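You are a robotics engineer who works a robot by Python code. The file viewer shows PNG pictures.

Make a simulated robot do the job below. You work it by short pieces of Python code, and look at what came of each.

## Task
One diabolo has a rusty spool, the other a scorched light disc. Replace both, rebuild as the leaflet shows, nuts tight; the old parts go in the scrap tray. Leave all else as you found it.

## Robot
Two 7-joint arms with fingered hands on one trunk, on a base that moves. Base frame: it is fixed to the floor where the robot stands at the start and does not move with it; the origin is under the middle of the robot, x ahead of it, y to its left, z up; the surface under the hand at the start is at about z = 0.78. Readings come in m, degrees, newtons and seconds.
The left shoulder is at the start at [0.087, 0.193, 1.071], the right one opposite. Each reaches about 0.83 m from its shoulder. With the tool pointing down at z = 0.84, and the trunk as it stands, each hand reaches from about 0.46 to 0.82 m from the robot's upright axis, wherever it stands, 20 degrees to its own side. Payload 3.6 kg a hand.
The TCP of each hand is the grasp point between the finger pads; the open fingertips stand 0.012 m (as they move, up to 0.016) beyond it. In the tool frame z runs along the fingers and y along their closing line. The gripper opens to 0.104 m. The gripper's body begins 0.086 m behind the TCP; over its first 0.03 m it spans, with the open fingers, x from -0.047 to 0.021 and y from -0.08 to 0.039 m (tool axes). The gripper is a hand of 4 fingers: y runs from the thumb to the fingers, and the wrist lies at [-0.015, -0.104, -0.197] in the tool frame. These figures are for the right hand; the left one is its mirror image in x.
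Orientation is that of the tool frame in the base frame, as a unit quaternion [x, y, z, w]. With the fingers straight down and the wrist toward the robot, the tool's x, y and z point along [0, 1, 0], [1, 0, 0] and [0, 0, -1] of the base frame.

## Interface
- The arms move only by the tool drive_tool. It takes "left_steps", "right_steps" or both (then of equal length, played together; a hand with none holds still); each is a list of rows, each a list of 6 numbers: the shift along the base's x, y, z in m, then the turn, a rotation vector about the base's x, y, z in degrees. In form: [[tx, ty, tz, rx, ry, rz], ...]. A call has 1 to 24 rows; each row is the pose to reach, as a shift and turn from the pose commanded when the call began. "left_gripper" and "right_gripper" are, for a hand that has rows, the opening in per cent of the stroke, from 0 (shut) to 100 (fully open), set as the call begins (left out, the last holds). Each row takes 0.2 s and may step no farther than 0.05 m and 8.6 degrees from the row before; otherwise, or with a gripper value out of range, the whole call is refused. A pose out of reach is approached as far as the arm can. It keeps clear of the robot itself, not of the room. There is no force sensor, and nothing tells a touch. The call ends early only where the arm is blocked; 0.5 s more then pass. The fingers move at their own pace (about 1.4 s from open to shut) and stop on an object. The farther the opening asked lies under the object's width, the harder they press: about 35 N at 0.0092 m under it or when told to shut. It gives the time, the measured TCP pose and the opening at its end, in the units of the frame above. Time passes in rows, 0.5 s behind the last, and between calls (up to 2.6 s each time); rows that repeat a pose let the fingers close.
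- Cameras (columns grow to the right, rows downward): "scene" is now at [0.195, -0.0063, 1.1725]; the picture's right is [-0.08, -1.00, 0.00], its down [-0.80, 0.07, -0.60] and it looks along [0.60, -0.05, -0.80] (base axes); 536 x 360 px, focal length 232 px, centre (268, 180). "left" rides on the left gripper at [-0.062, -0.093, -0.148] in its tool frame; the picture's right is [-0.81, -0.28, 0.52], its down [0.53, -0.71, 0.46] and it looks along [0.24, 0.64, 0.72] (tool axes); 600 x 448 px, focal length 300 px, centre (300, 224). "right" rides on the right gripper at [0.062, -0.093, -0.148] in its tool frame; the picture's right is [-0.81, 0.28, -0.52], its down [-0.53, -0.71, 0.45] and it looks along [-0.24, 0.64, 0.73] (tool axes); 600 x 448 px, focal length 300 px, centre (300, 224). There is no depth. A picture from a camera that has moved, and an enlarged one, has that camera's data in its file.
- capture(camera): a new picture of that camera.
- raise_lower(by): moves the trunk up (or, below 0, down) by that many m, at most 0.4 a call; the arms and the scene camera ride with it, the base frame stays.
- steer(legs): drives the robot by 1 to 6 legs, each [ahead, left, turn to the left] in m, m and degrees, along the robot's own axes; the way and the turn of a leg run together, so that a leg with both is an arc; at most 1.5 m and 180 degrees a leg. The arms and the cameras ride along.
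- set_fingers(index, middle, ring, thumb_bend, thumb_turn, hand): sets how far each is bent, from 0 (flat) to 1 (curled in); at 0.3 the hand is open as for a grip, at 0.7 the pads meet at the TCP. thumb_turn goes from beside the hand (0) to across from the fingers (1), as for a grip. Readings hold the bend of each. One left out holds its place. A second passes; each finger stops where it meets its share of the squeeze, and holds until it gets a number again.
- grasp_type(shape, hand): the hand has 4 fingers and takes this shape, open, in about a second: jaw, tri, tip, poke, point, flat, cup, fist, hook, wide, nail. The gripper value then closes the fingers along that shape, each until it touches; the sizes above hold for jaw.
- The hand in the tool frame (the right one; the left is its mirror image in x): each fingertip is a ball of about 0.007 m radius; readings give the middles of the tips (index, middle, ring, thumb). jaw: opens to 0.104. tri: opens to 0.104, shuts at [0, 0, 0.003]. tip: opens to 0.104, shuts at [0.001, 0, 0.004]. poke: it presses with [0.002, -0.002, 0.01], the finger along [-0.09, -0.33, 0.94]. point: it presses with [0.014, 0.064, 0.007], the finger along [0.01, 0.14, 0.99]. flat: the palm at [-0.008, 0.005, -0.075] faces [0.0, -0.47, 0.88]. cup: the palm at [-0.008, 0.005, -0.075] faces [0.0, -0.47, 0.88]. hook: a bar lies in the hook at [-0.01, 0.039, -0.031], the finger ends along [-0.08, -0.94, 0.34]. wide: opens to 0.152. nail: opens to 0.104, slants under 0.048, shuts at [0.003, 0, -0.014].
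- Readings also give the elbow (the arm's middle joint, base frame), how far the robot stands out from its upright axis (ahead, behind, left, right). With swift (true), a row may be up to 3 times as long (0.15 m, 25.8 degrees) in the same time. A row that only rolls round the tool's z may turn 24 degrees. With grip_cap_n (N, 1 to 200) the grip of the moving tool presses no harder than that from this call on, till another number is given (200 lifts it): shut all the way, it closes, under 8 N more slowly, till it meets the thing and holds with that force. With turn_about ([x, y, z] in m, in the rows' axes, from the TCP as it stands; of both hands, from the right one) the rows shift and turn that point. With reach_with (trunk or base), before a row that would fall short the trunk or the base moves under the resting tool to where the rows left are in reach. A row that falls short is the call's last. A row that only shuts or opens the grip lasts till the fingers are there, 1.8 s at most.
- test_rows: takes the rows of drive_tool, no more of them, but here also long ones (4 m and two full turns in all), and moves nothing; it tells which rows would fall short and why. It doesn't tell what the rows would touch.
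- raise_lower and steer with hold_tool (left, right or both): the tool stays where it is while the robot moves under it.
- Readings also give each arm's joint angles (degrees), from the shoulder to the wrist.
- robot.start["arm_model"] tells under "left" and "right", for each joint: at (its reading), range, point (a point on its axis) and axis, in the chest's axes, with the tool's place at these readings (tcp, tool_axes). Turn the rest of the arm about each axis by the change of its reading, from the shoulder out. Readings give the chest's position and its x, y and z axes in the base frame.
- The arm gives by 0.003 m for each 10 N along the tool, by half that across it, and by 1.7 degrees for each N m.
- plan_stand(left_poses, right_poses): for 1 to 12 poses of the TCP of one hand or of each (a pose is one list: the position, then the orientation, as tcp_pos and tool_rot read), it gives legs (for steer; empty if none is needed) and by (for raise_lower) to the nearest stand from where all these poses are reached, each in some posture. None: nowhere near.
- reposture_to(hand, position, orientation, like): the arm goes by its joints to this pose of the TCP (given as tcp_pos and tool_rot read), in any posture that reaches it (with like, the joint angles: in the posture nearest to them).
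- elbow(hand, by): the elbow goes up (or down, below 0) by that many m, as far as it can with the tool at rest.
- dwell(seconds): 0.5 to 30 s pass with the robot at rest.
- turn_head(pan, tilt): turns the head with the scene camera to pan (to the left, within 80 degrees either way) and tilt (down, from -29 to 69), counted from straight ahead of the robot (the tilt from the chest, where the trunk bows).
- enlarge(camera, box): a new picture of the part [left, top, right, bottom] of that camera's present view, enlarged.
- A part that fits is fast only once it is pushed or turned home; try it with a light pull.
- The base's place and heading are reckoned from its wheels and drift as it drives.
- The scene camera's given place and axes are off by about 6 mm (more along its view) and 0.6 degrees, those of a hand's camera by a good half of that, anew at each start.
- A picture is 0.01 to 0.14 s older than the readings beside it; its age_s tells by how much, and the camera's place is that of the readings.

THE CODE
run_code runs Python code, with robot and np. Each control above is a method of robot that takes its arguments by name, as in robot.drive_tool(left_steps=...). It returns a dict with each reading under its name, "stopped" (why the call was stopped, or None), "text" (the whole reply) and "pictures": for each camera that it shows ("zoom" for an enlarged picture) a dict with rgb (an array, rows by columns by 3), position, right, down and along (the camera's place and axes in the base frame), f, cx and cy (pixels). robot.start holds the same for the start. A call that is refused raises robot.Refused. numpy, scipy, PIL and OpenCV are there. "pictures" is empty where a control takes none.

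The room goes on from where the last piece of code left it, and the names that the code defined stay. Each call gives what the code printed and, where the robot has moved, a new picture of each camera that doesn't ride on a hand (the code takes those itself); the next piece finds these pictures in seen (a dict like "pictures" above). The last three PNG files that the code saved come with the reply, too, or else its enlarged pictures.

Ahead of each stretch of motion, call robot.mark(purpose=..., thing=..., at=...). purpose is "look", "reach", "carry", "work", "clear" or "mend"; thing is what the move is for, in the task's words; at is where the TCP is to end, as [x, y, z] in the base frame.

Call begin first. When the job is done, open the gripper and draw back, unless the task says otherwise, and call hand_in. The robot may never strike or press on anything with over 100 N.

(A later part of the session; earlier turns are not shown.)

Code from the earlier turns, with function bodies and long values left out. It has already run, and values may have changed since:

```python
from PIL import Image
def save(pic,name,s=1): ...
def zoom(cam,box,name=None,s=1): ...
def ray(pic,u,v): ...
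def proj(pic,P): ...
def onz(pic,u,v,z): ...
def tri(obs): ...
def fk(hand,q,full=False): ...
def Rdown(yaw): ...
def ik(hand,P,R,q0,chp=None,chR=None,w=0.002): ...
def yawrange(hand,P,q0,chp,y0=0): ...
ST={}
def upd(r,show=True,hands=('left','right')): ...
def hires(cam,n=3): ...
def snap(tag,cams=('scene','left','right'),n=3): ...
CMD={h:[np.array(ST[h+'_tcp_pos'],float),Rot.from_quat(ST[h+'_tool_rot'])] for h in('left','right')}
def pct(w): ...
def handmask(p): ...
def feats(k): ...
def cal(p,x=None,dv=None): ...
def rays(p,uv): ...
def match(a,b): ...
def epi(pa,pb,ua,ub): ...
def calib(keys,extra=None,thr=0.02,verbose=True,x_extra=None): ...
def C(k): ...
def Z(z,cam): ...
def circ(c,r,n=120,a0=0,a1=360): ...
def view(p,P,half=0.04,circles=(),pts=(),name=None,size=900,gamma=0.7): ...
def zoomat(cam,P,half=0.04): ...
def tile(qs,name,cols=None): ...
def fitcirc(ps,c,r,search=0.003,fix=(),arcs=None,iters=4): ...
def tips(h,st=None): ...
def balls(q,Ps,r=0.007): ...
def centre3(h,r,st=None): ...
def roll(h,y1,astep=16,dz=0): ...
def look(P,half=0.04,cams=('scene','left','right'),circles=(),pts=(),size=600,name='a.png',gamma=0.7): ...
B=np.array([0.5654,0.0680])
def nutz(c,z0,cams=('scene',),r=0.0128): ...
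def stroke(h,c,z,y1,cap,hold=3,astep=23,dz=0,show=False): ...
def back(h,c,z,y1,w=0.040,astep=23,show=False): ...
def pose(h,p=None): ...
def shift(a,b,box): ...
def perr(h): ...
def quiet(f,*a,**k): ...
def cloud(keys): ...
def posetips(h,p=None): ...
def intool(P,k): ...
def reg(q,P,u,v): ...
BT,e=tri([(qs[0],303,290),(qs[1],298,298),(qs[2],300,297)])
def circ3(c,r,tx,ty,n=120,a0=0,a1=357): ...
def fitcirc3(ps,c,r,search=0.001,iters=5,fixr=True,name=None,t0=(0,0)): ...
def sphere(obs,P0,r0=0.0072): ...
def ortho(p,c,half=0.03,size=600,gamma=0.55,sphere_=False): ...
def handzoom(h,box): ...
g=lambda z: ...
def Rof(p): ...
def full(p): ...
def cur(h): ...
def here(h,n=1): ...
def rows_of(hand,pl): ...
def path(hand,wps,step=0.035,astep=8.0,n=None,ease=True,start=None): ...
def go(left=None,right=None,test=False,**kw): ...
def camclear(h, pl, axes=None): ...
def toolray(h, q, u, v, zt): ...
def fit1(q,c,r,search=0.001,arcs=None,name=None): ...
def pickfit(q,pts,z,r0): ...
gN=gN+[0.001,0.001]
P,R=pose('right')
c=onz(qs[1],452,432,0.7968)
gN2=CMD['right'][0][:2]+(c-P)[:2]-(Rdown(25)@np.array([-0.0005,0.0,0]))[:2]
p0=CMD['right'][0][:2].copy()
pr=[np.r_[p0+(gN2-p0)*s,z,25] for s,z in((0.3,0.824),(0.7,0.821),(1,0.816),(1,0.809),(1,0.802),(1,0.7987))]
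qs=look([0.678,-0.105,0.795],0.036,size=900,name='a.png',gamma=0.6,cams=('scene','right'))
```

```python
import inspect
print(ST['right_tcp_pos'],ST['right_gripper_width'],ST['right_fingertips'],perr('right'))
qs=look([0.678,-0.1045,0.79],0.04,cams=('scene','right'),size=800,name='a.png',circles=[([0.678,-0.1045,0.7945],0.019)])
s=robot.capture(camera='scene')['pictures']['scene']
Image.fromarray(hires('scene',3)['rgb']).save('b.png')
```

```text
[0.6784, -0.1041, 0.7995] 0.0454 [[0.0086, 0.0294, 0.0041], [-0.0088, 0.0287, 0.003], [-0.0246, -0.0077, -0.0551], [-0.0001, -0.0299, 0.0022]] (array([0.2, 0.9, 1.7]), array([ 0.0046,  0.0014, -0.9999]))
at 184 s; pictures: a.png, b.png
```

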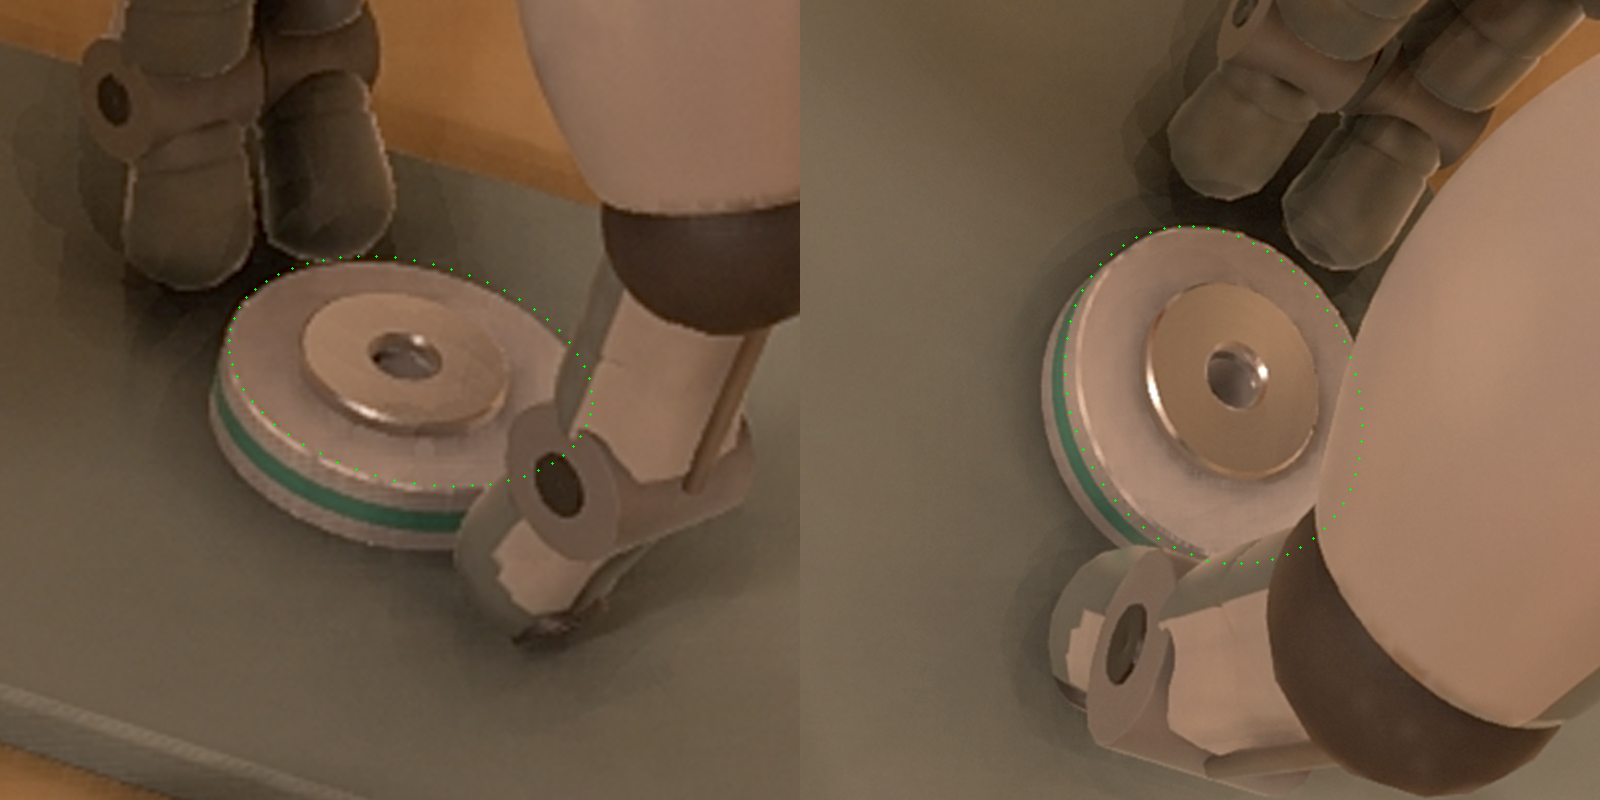

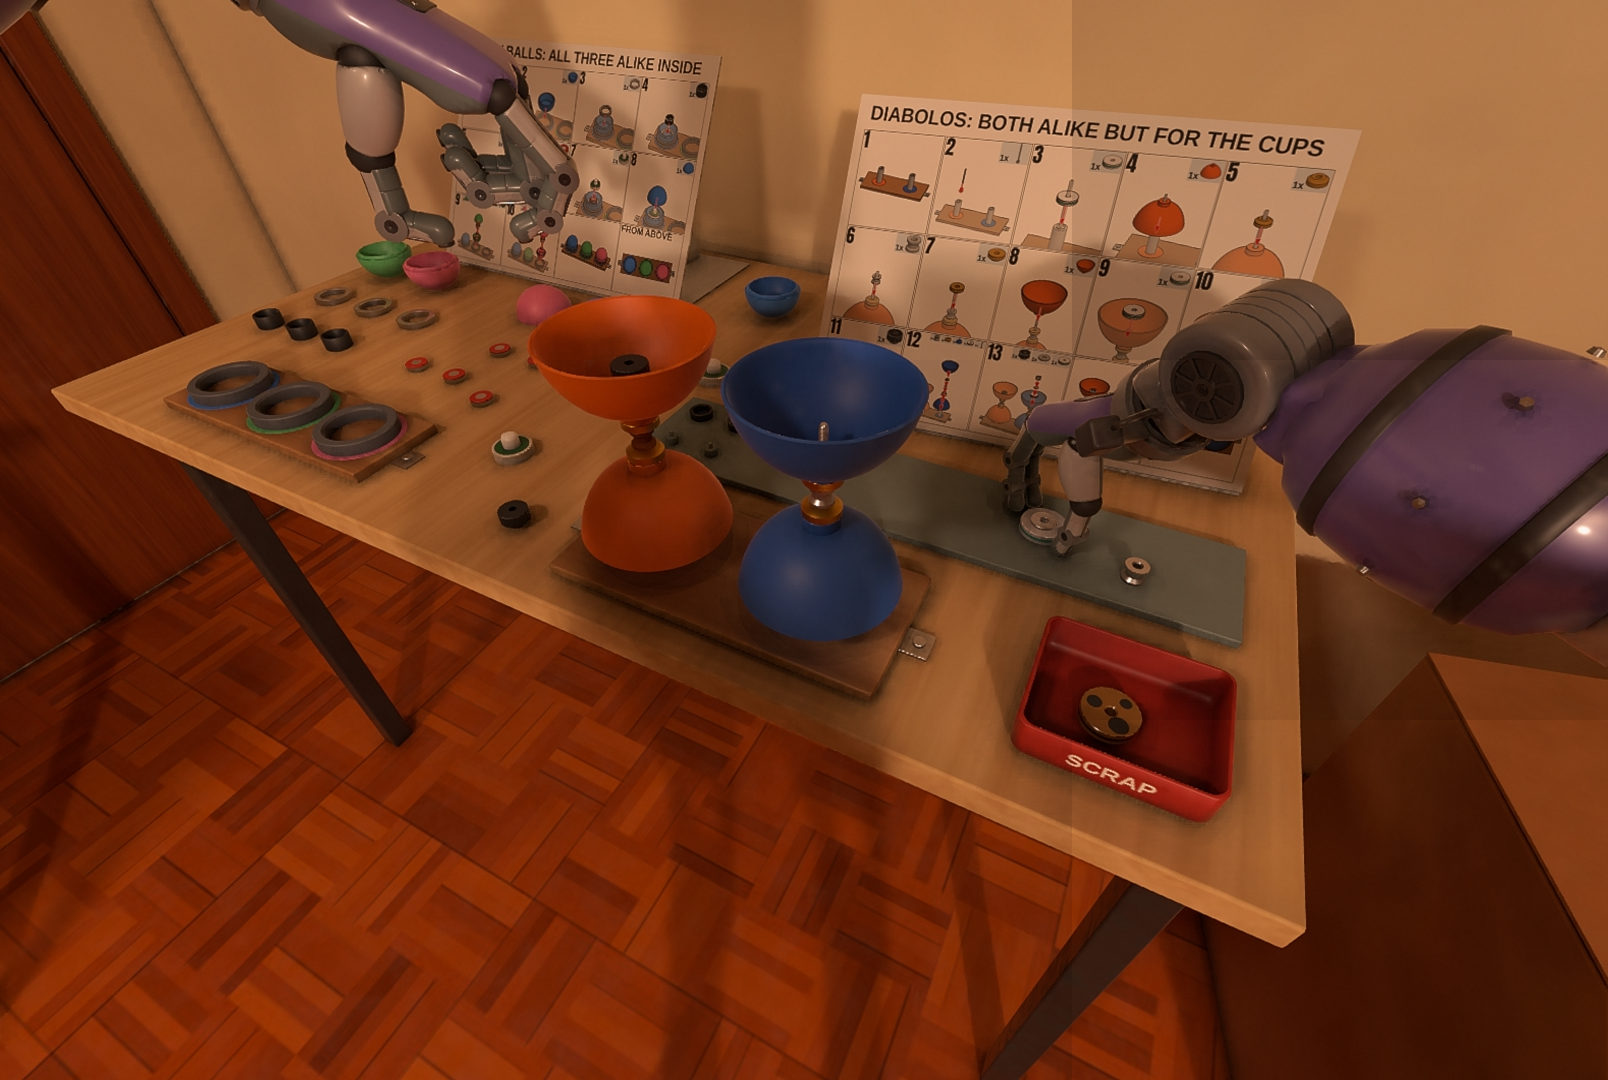

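```python
robot.mark(purpose='reach',thing='new light disc',at=[0.6779,-0.1042,0.7987])
p=cur('right')
r=go(right=[p]*3,rg=0,cap=5)
qs=look([0.678,-0.1045,0.79],0.04,cams=('scene','right'),size=800,name='a.png',circles=[([0.678,-0.1045,0.7945],0.019)])
```

```text
right t 184.6 pos [0.6783, -0.1039, 0.7998] yaw 25.1 z [ 0.003  0.001 -1.   ] w 0.0312 
  bend [0.6, 0.59, 0.96, 0.56, 1.0] tips [[0.0095, 0.0201, 0.004], [-0.0091, 0.0224, 0.0038], [-0.024, -0.0065, -0.0572], [-0.0006, -0.0264, 0.0026]] 
  q [104.4, 31.1, -70.5, 75.7, -119.8, 58.7, -161.3]
   right err mm [0.4 0.3 1.1]
["right joints allow a turn about the tool's z of: [100.0, 0.0]"]
at 185 s; pictures: scene, a.png
```

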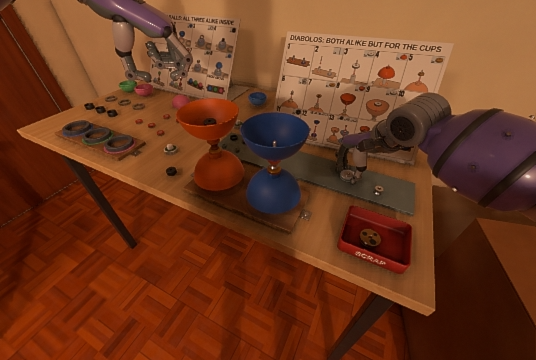

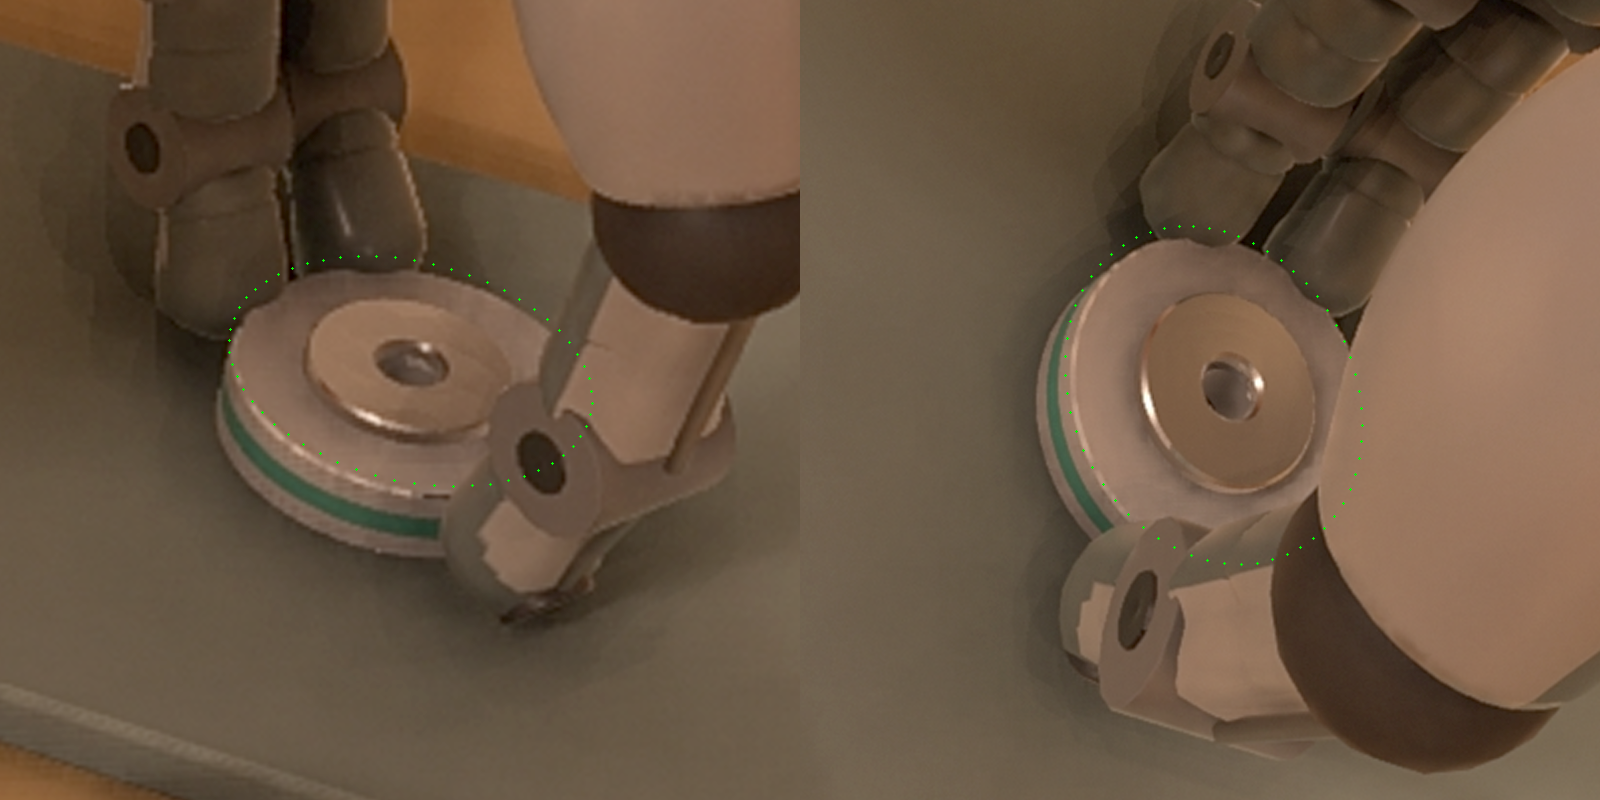

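```python
robot.mark(purpose='carry',thing='new light disc',at=[0.5654,0.068,0.96])
c=cur('right')
pl=[np.r_[c[:2],z,25] for z in (0.8015,0.806,0.813,0.819)]
r=go(right=pl)
P=[0.677,-0.1045,0.814]
qs=look(P,0.04,cams=('scene','right'),size=800,name='a.png')
print(fitcirc3(qs,[0.677,-0.105,0.8165],0.0108,search=0.002,name='b.png'),perr('right'))
```

```text
right t 185.9 pos [0.6776, -0.1033, 0.8184] yaw 25.1 z [ 0.004 -0.    -1.   ] w 0.0308 
  bend [0.6, 0.59, 1.0, 0.57, 1.0] tips [[0.0095, 0.0201, 0.004], [-0.0076, 0.022, 0.0039], [-0.025, -0.0047, -0.065], [-0.0006, -0.0264, 0.0026]] 
  q [106.0, 31.5, -70.0, 76.8, -119.0, 60.5, -161.0]
   right err mm [-0.3  0.9 -0.6]
["right joints allow a turn about the tool's z of: [110.0, 0.0]"]
(array([ 0.679 , -0.1037,  0.8156]), array([-0. , -1.7]), np.float64(0.0108), 0.1) (array([ 2.5,  1.7, -1.3]), array([ 0.0045,  0.0005, -0.9999]))
at 186 s; pictures: scene, a.png, b.png
```

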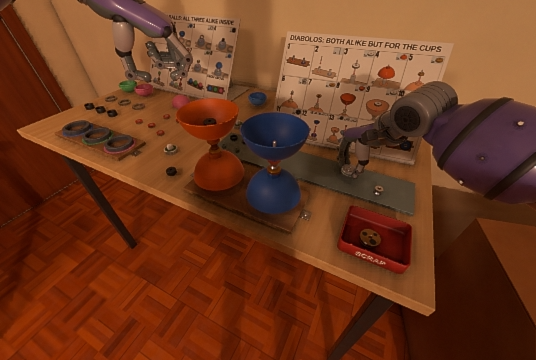

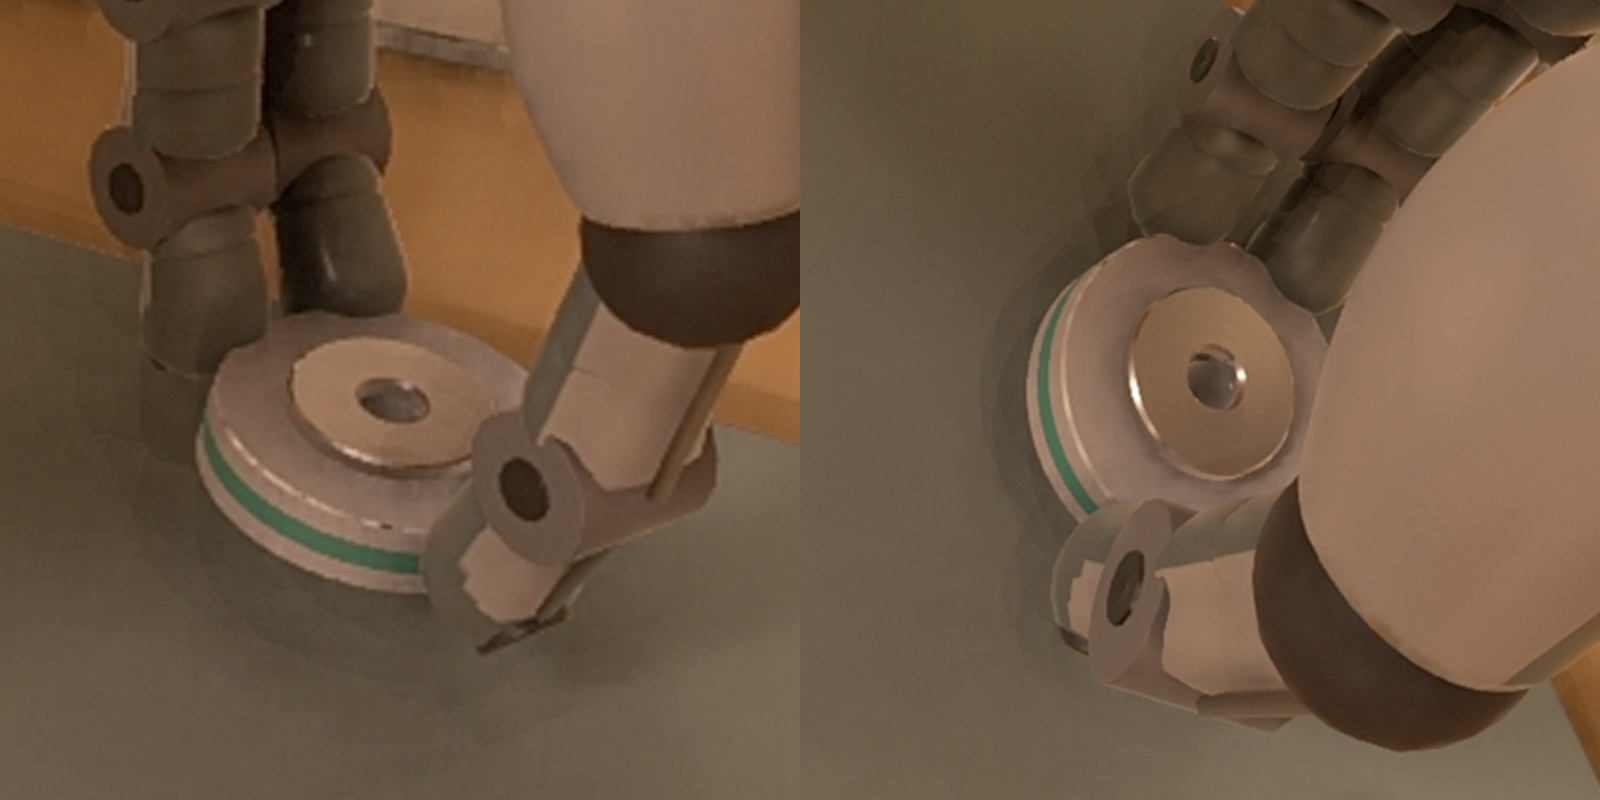

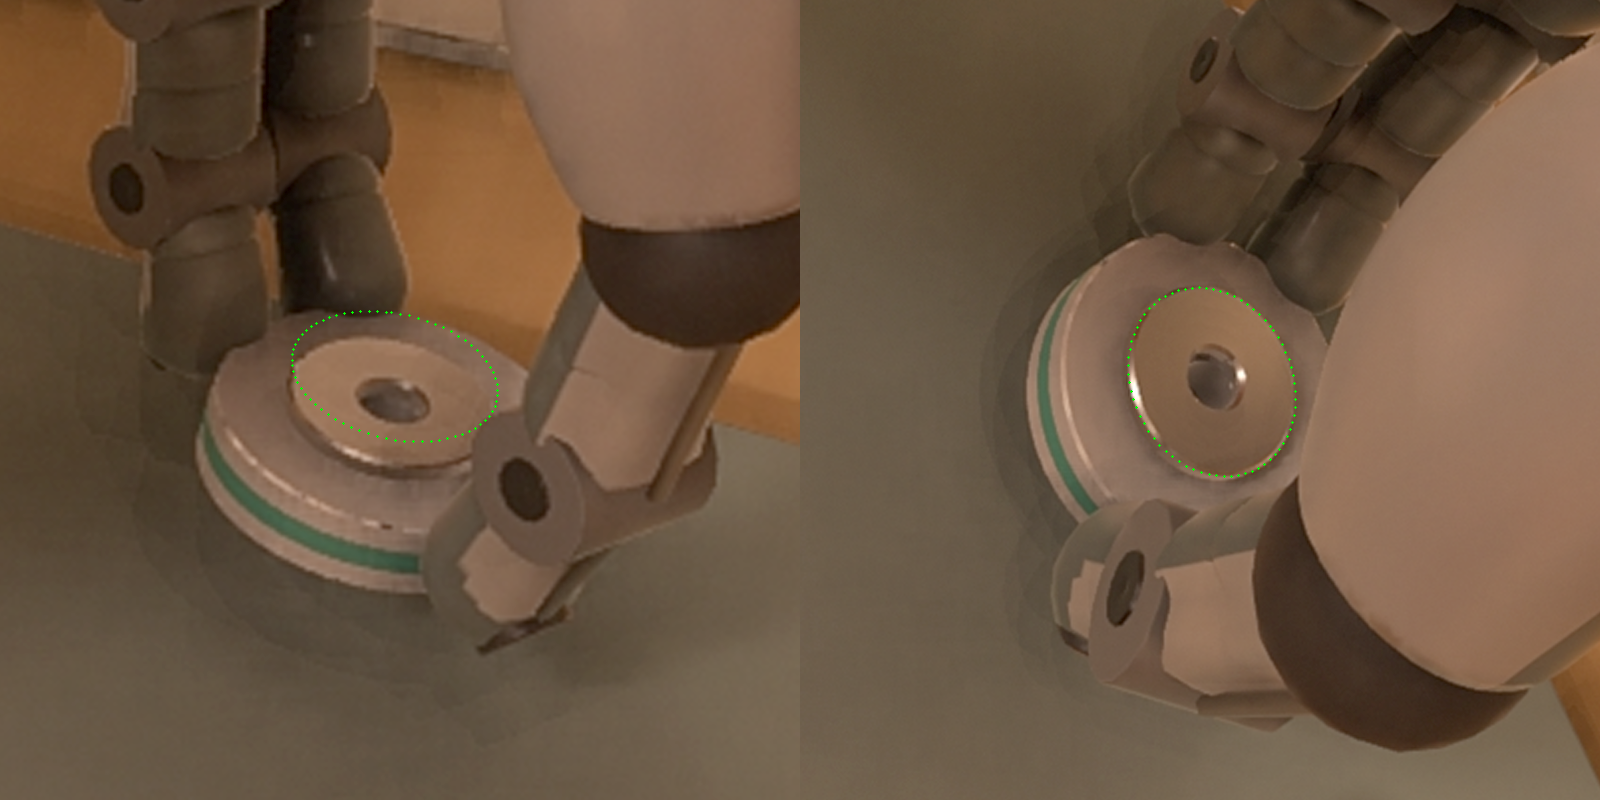

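```python
q=qs[1]
wt=toolray('right',q,1213-800,382,0.0035);print(wt)
hq=handzoom('right',[250,150,400,262]); 
RW=wt.copy()
def tgt(h,P,yaw,off): return np.array(P)-Rdown(yaw)@np.array(off)
T=tgt('right',[*B,0.965],45,RW);print(T)
pl=path('right',[((0.672,-0.095,0.90),28),((0.655,-0.065,0.975),33),((0.622,-0.016,1.005),38),((0.580,0.048,1.005),44),((T[0],T[1],0.99),45),(T,45)],step=0.024)
print(len(pl),camclear('right',pl))
go(right=pl,test=True)
print(np.round(pl,3))
```

```text
[-0.0011 -0.0012  0.0035]
[0.5655 0.0696 0.9685]
16 0.07
every row is in reach
right fingertips at the last pose, as now bent (base frame): [[0.574, 0.09, 0.965], [0.587, 0.079, 0.965], [0.58, 0.048, 1.033], [0.548, 0.051, 0.966]]
[[ 0.677 -0.103  0.831 25.439  0.     0.   ]
 [ 0.675 -0.1    0.855 26.316  0.     0.   ]
 [ 0.674 -0.097  0.878 27.194  0.     0.   ]
 [ 0.672 -0.094  0.902 28.118  0.     0.   ]
 [ 0.667 -0.086  0.923 29.566  0.     0.   ]
 [ 0.662 -0.077  0.945 31.015  0.     0.   ]
 [ 0.657 -0.068  0.967 32.463  0.     0.   ]
 [ 0.648 -0.054  0.982 34.135  0.     0.   ]
 [ 0.636 -0.036  0.993 35.939  0.     0.   ]
 [ 0.624 -0.019  1.003 37.744  0.     0.   ]
 [ 0.611  0.001  1.005 39.608  0.     0.   ]
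 [ 0.598  0.021  1.005 41.482  0.     0.   ]
 [ 0.585  0.041  1.005 43.356  0.     0.   ]
 [ 0.572  0.059  0.997 44.522  0.     0.   ]
 [ 0.566  0.07   0.98  45.     0.     0.   ]
 [ 0.566  0.07   0.968 45.     0.     0.   ]]
at 186 s; pictures: scene, 905_zoom.png
```

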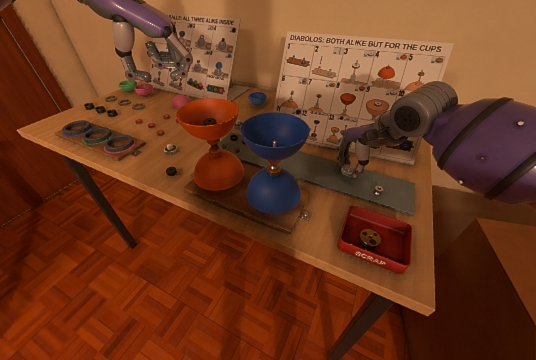

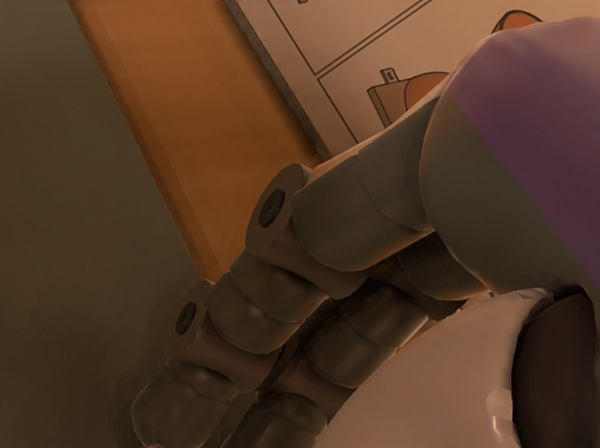

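```python
robot.mark(purpose='carry',thing='new light disc',at=[float(x) for x in T])
r=go(right=pl)
print(perr('right'))
qs=look([*B,0.955],0.04,size=600,name='a.png',pts=[BT,[*B,0.965]])
```

```text
right t 189.5 pos [0.5651, 0.071, 0.9696] yaw 45.1 z [ 0.006 -0.    -1.   ] w 0.0322 
  bend [0.6, 0.59, 1.0, 0.56, 1.0] tips [[0.0095, 0.0201, 0.004], [-0.0076, 0.022, 0.0039], [-0.025, -0.0047, -0.065], [0.0012, -0.0251, 0.0034]] 
  q [121.1, 17.8, -68.4, 91.4, -109.3, 77.4, -153.8]
   right err mm [-0.4  1.4  1.1]
["right joints allow a turn about the tool's z of: [120.0, -10.0]"]
(array([-1.3,  1.4,  0.3]), array([ 0.0038, -0.0007, -0.9999]))
at 189 s; pictures: scene, a.png
```

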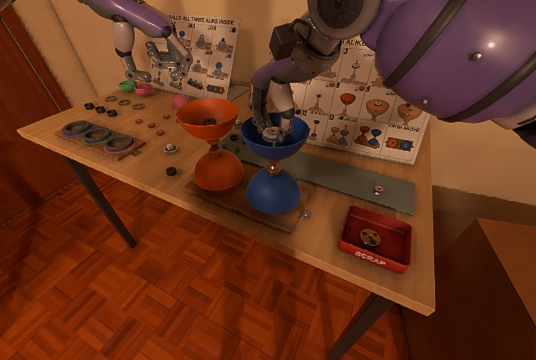

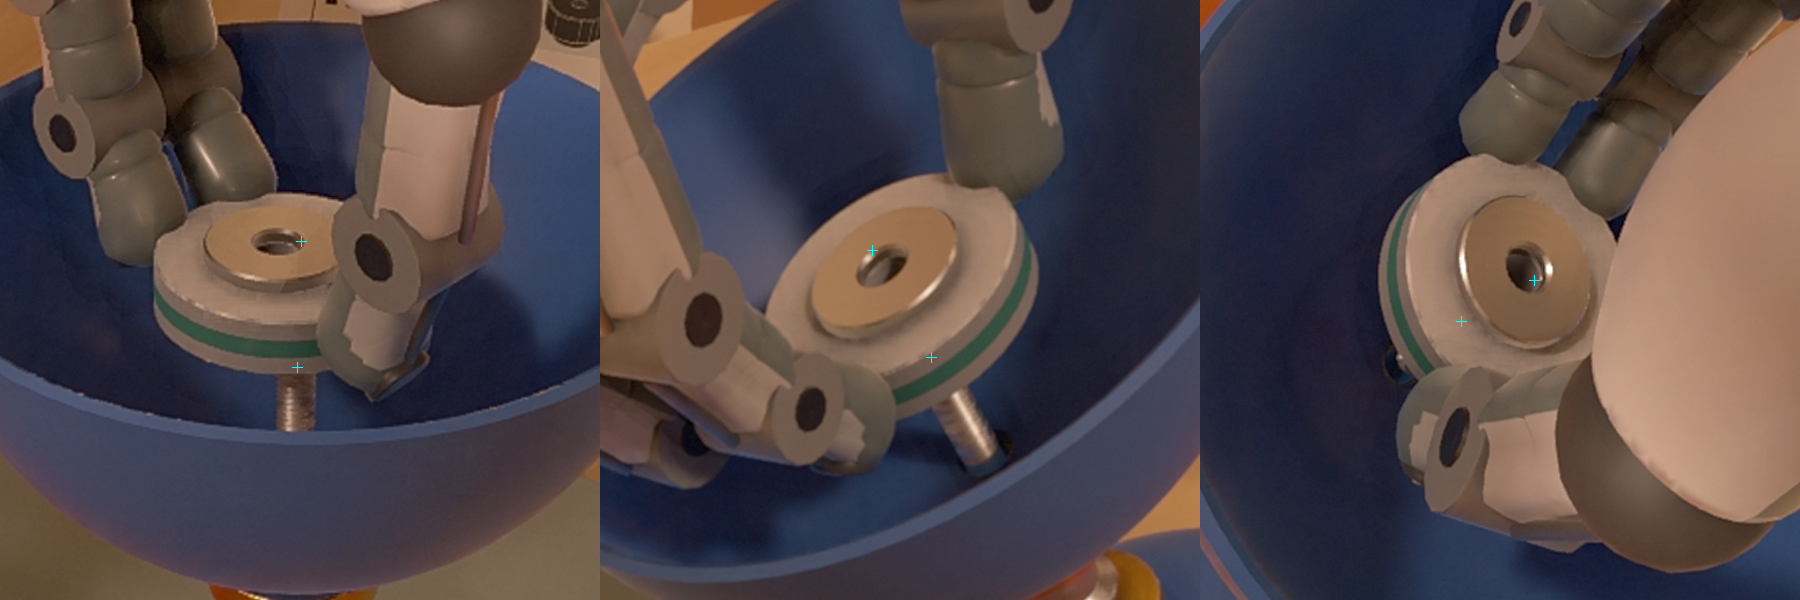

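```python
qs=look([*B,0.952],0.03,size=900,name='a.png',cams=('scene','left'),pts=[[*B,z] for z in(0.925,0.93,0.935,0.94,0.943,0.965)])
q3=look([*B,0.955],0.03,size=900,name='b.png',cams=('right',),pts=[[*B,z] for z in(0.921,0.925,0.93,0.935,0.94,0.943,0.965)])
print(fitcirc3(qs+q3,[0.5655,0.0715,0.9655],0.0108,search=0.002))
for q in qs+q3: print(q['position'])
```

```text
(array([0.5655, 0.0704, 0.9639]), array([ 1. , -0.9]), np.float64(0.0108), 0.17)
[0.2101 0.0193 1.176 ]
[0.4952 0.3357 1.174 ]
[0.4521 0.0508 1.1205]
at 189 s; pictures: a.png, b.png
```

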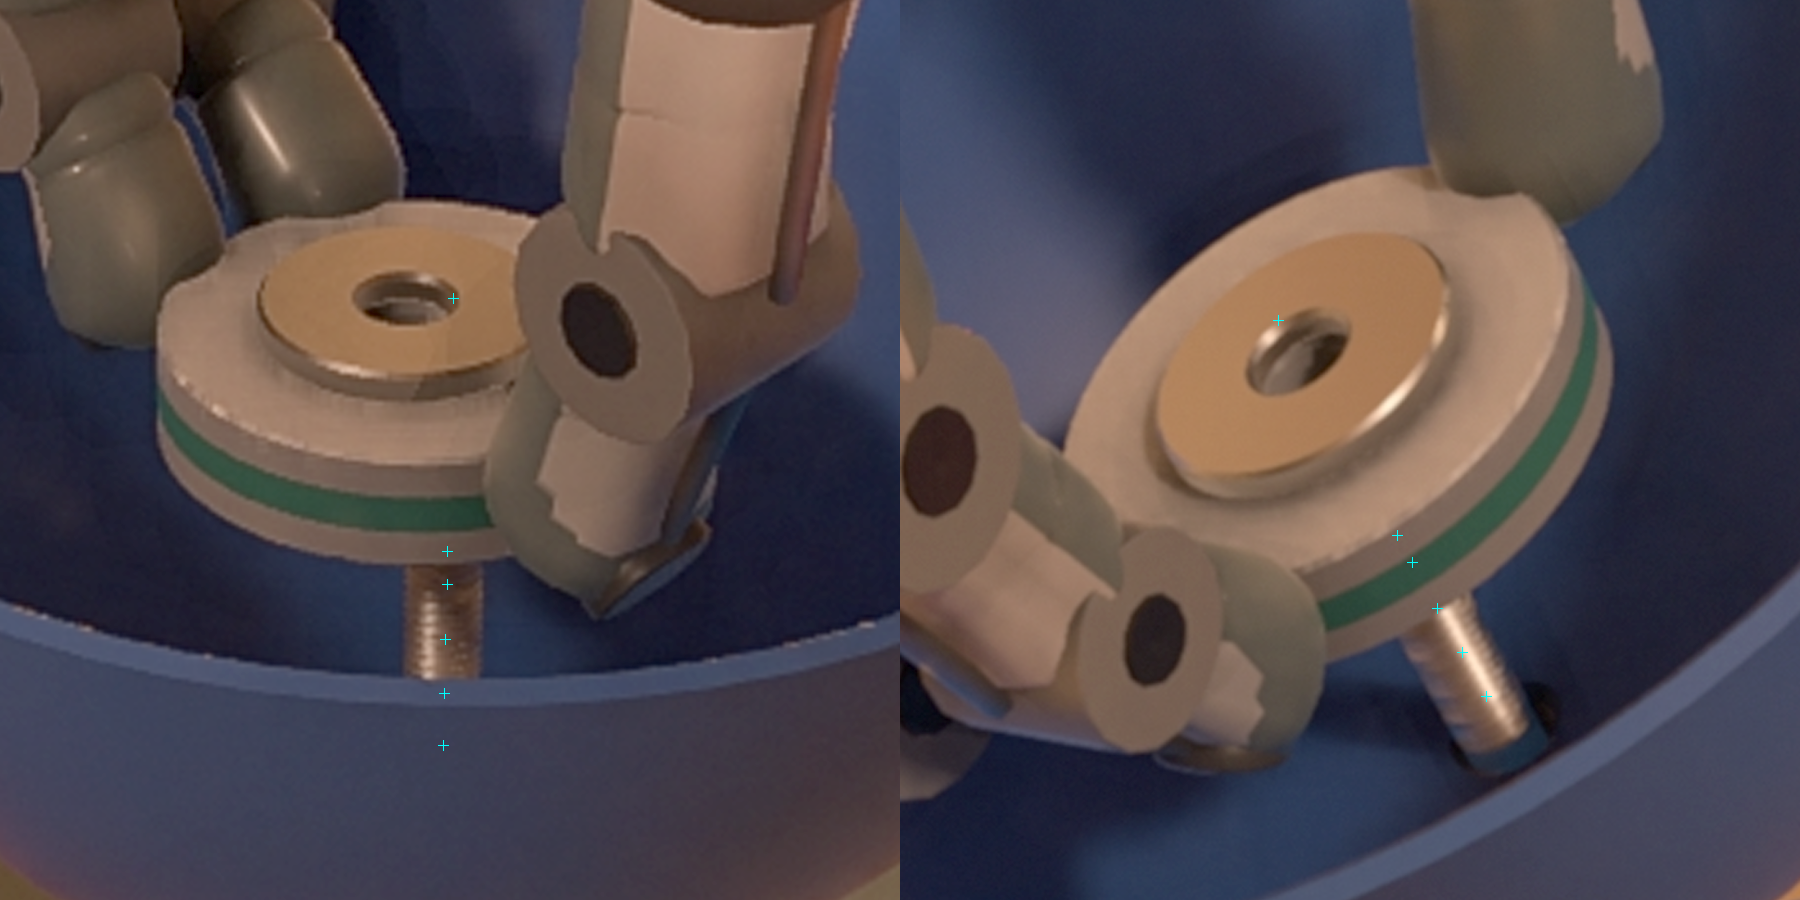

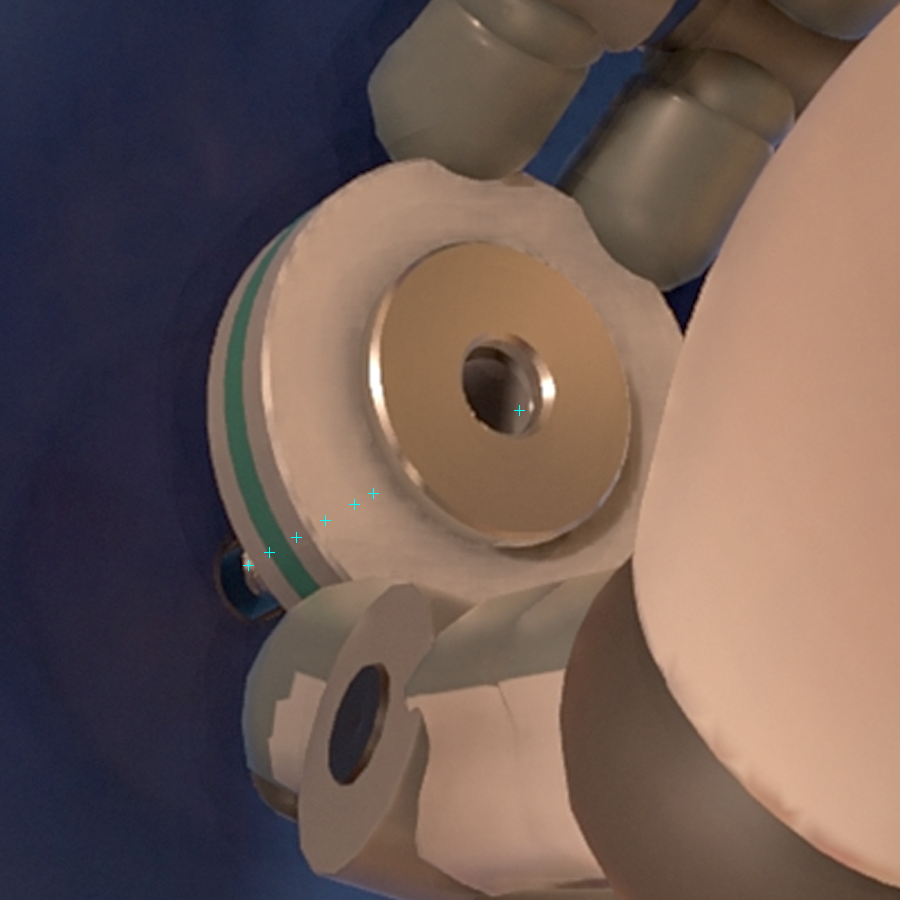

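```python
Pw,e=tri([(qs[0],406+2.5,298),(qs[1],399.5,352)]);print(Pw,e)
print(tri([(qs[0],406+2.5,298),(qs[1],399.5,352),(q3[0],508,385)]))
print(fitcirc3(qs,Pw,0.0108,search=0.001,name='a.png'))
print(fitcirc3(qs,Pw-[0,0,0.003],0.019,search=0.001,name='b.png'))
print(toolray('right',q3[0],508,385,0.0045))
```

```text
[0.5644 0.0714 0.9649] [0.0004, 0.0004]
(array([0.5649, 0.0708, 0.9647]), [0.0006, 0.0008, 0.0009])
(array([0.5641, 0.0721, 0.9651]), array([1.6, 1.4]), np.float64(0.0108), 0.08)
(array([0.5648, 0.0711, 0.962 ]), array([-0.3,  1.2]), np.float64(0.019), 0.08)
[-0.0019  0.0004  0.0045]
at 189 s; pictures: a.png, b.png
```

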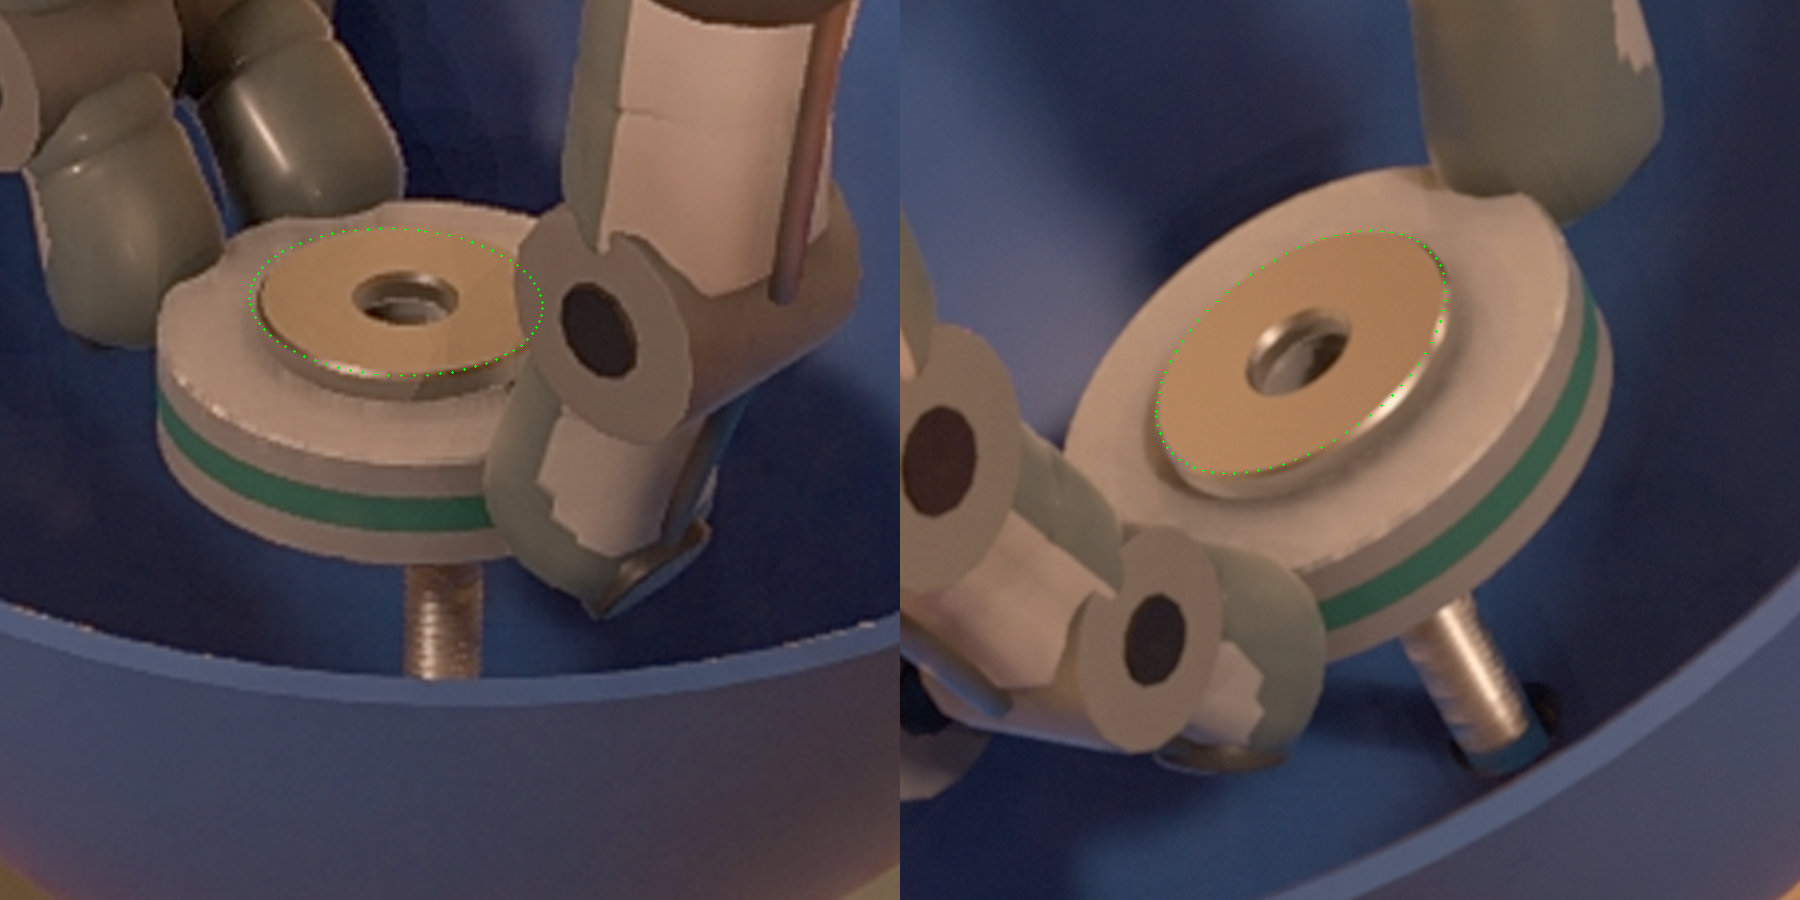

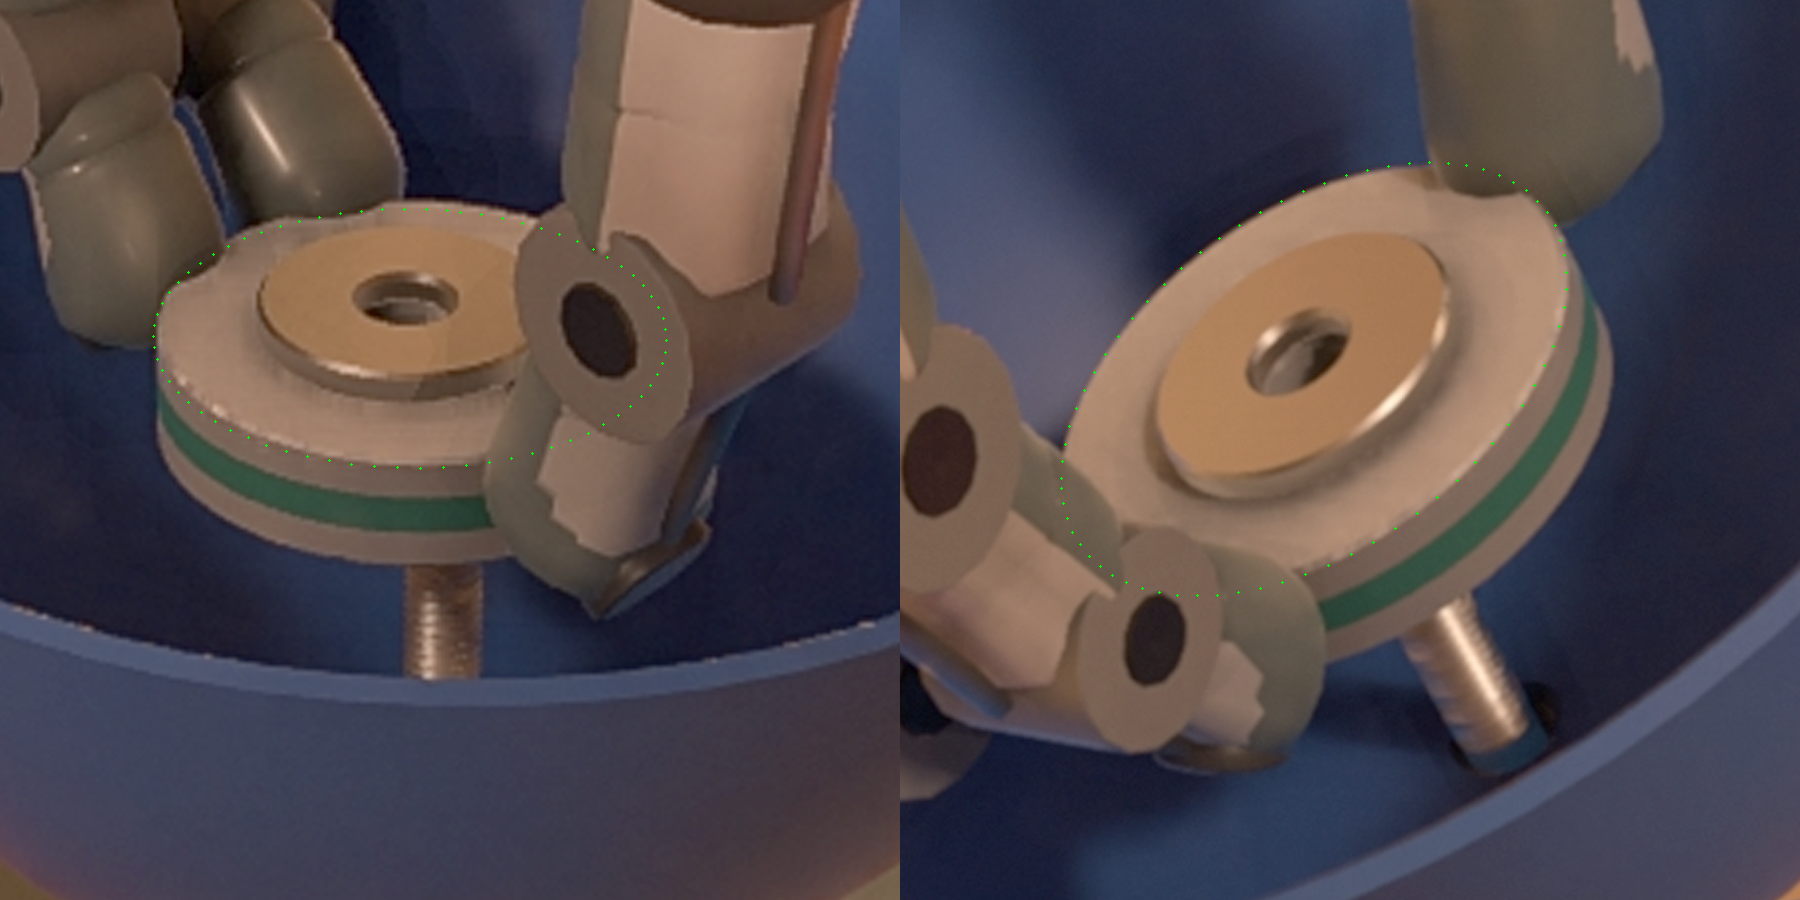

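```python
c=cur('right');T2=c[:3]+[0.0008,-0.0031,-0.007]
robot.mark(purpose='carry',thing='new light disc',at=[float(x) for x in T2])
r=go(right=[np.r_[c[:3]+[0.0006,-0.0024,-0.003],45],np.r_[T2,45]])
qs=look([*B,0.948],0.03,size=900,name='a.png',cams=('scene','left'),pts=[[*B,z] for z in(0.925,0.93,0.935,0.958)])
print(fitcirc3(qs,[*B,0.955],0.019,search=0.0015,name='b.png'));print(fitcirc3(qs,[*B,0.958],0.0108,search=0.0015))
```

```text
right t 190.2 pos [0.5659, 0.0667, 0.9622] yaw 45.1 z [ 0.002 -0.001 -1.   ] w 0.0322 
  bend [0.6, 0.59, 1.0, 0.56, 1.0] tips [[0.0095, 0.0201, 0.004], [-0.0076, 0.022, 0.0039], [-0.025, -0.0047, -0.065], [0.0012, -0.0251, 0.0034]] 
  q [120.3, 18.5, -68.6, 91.8, -109.7, 76.7, -154.3]
   right err mm [-0.4  0.2  0.7]
["right joints allow a turn about the tool's z of: [120.0, -10.0]"]
(array([0.5659, 0.0687, 0.9552]), array([-3.7, -1.4]), np.float64(0.019), 0.11)
(array([0.5662, 0.0674, 0.9577]), array([1.7, 0.6]), np.float64(0.0108), 0.1)
at 190 s; pictures: scene, a.png, b.png
```

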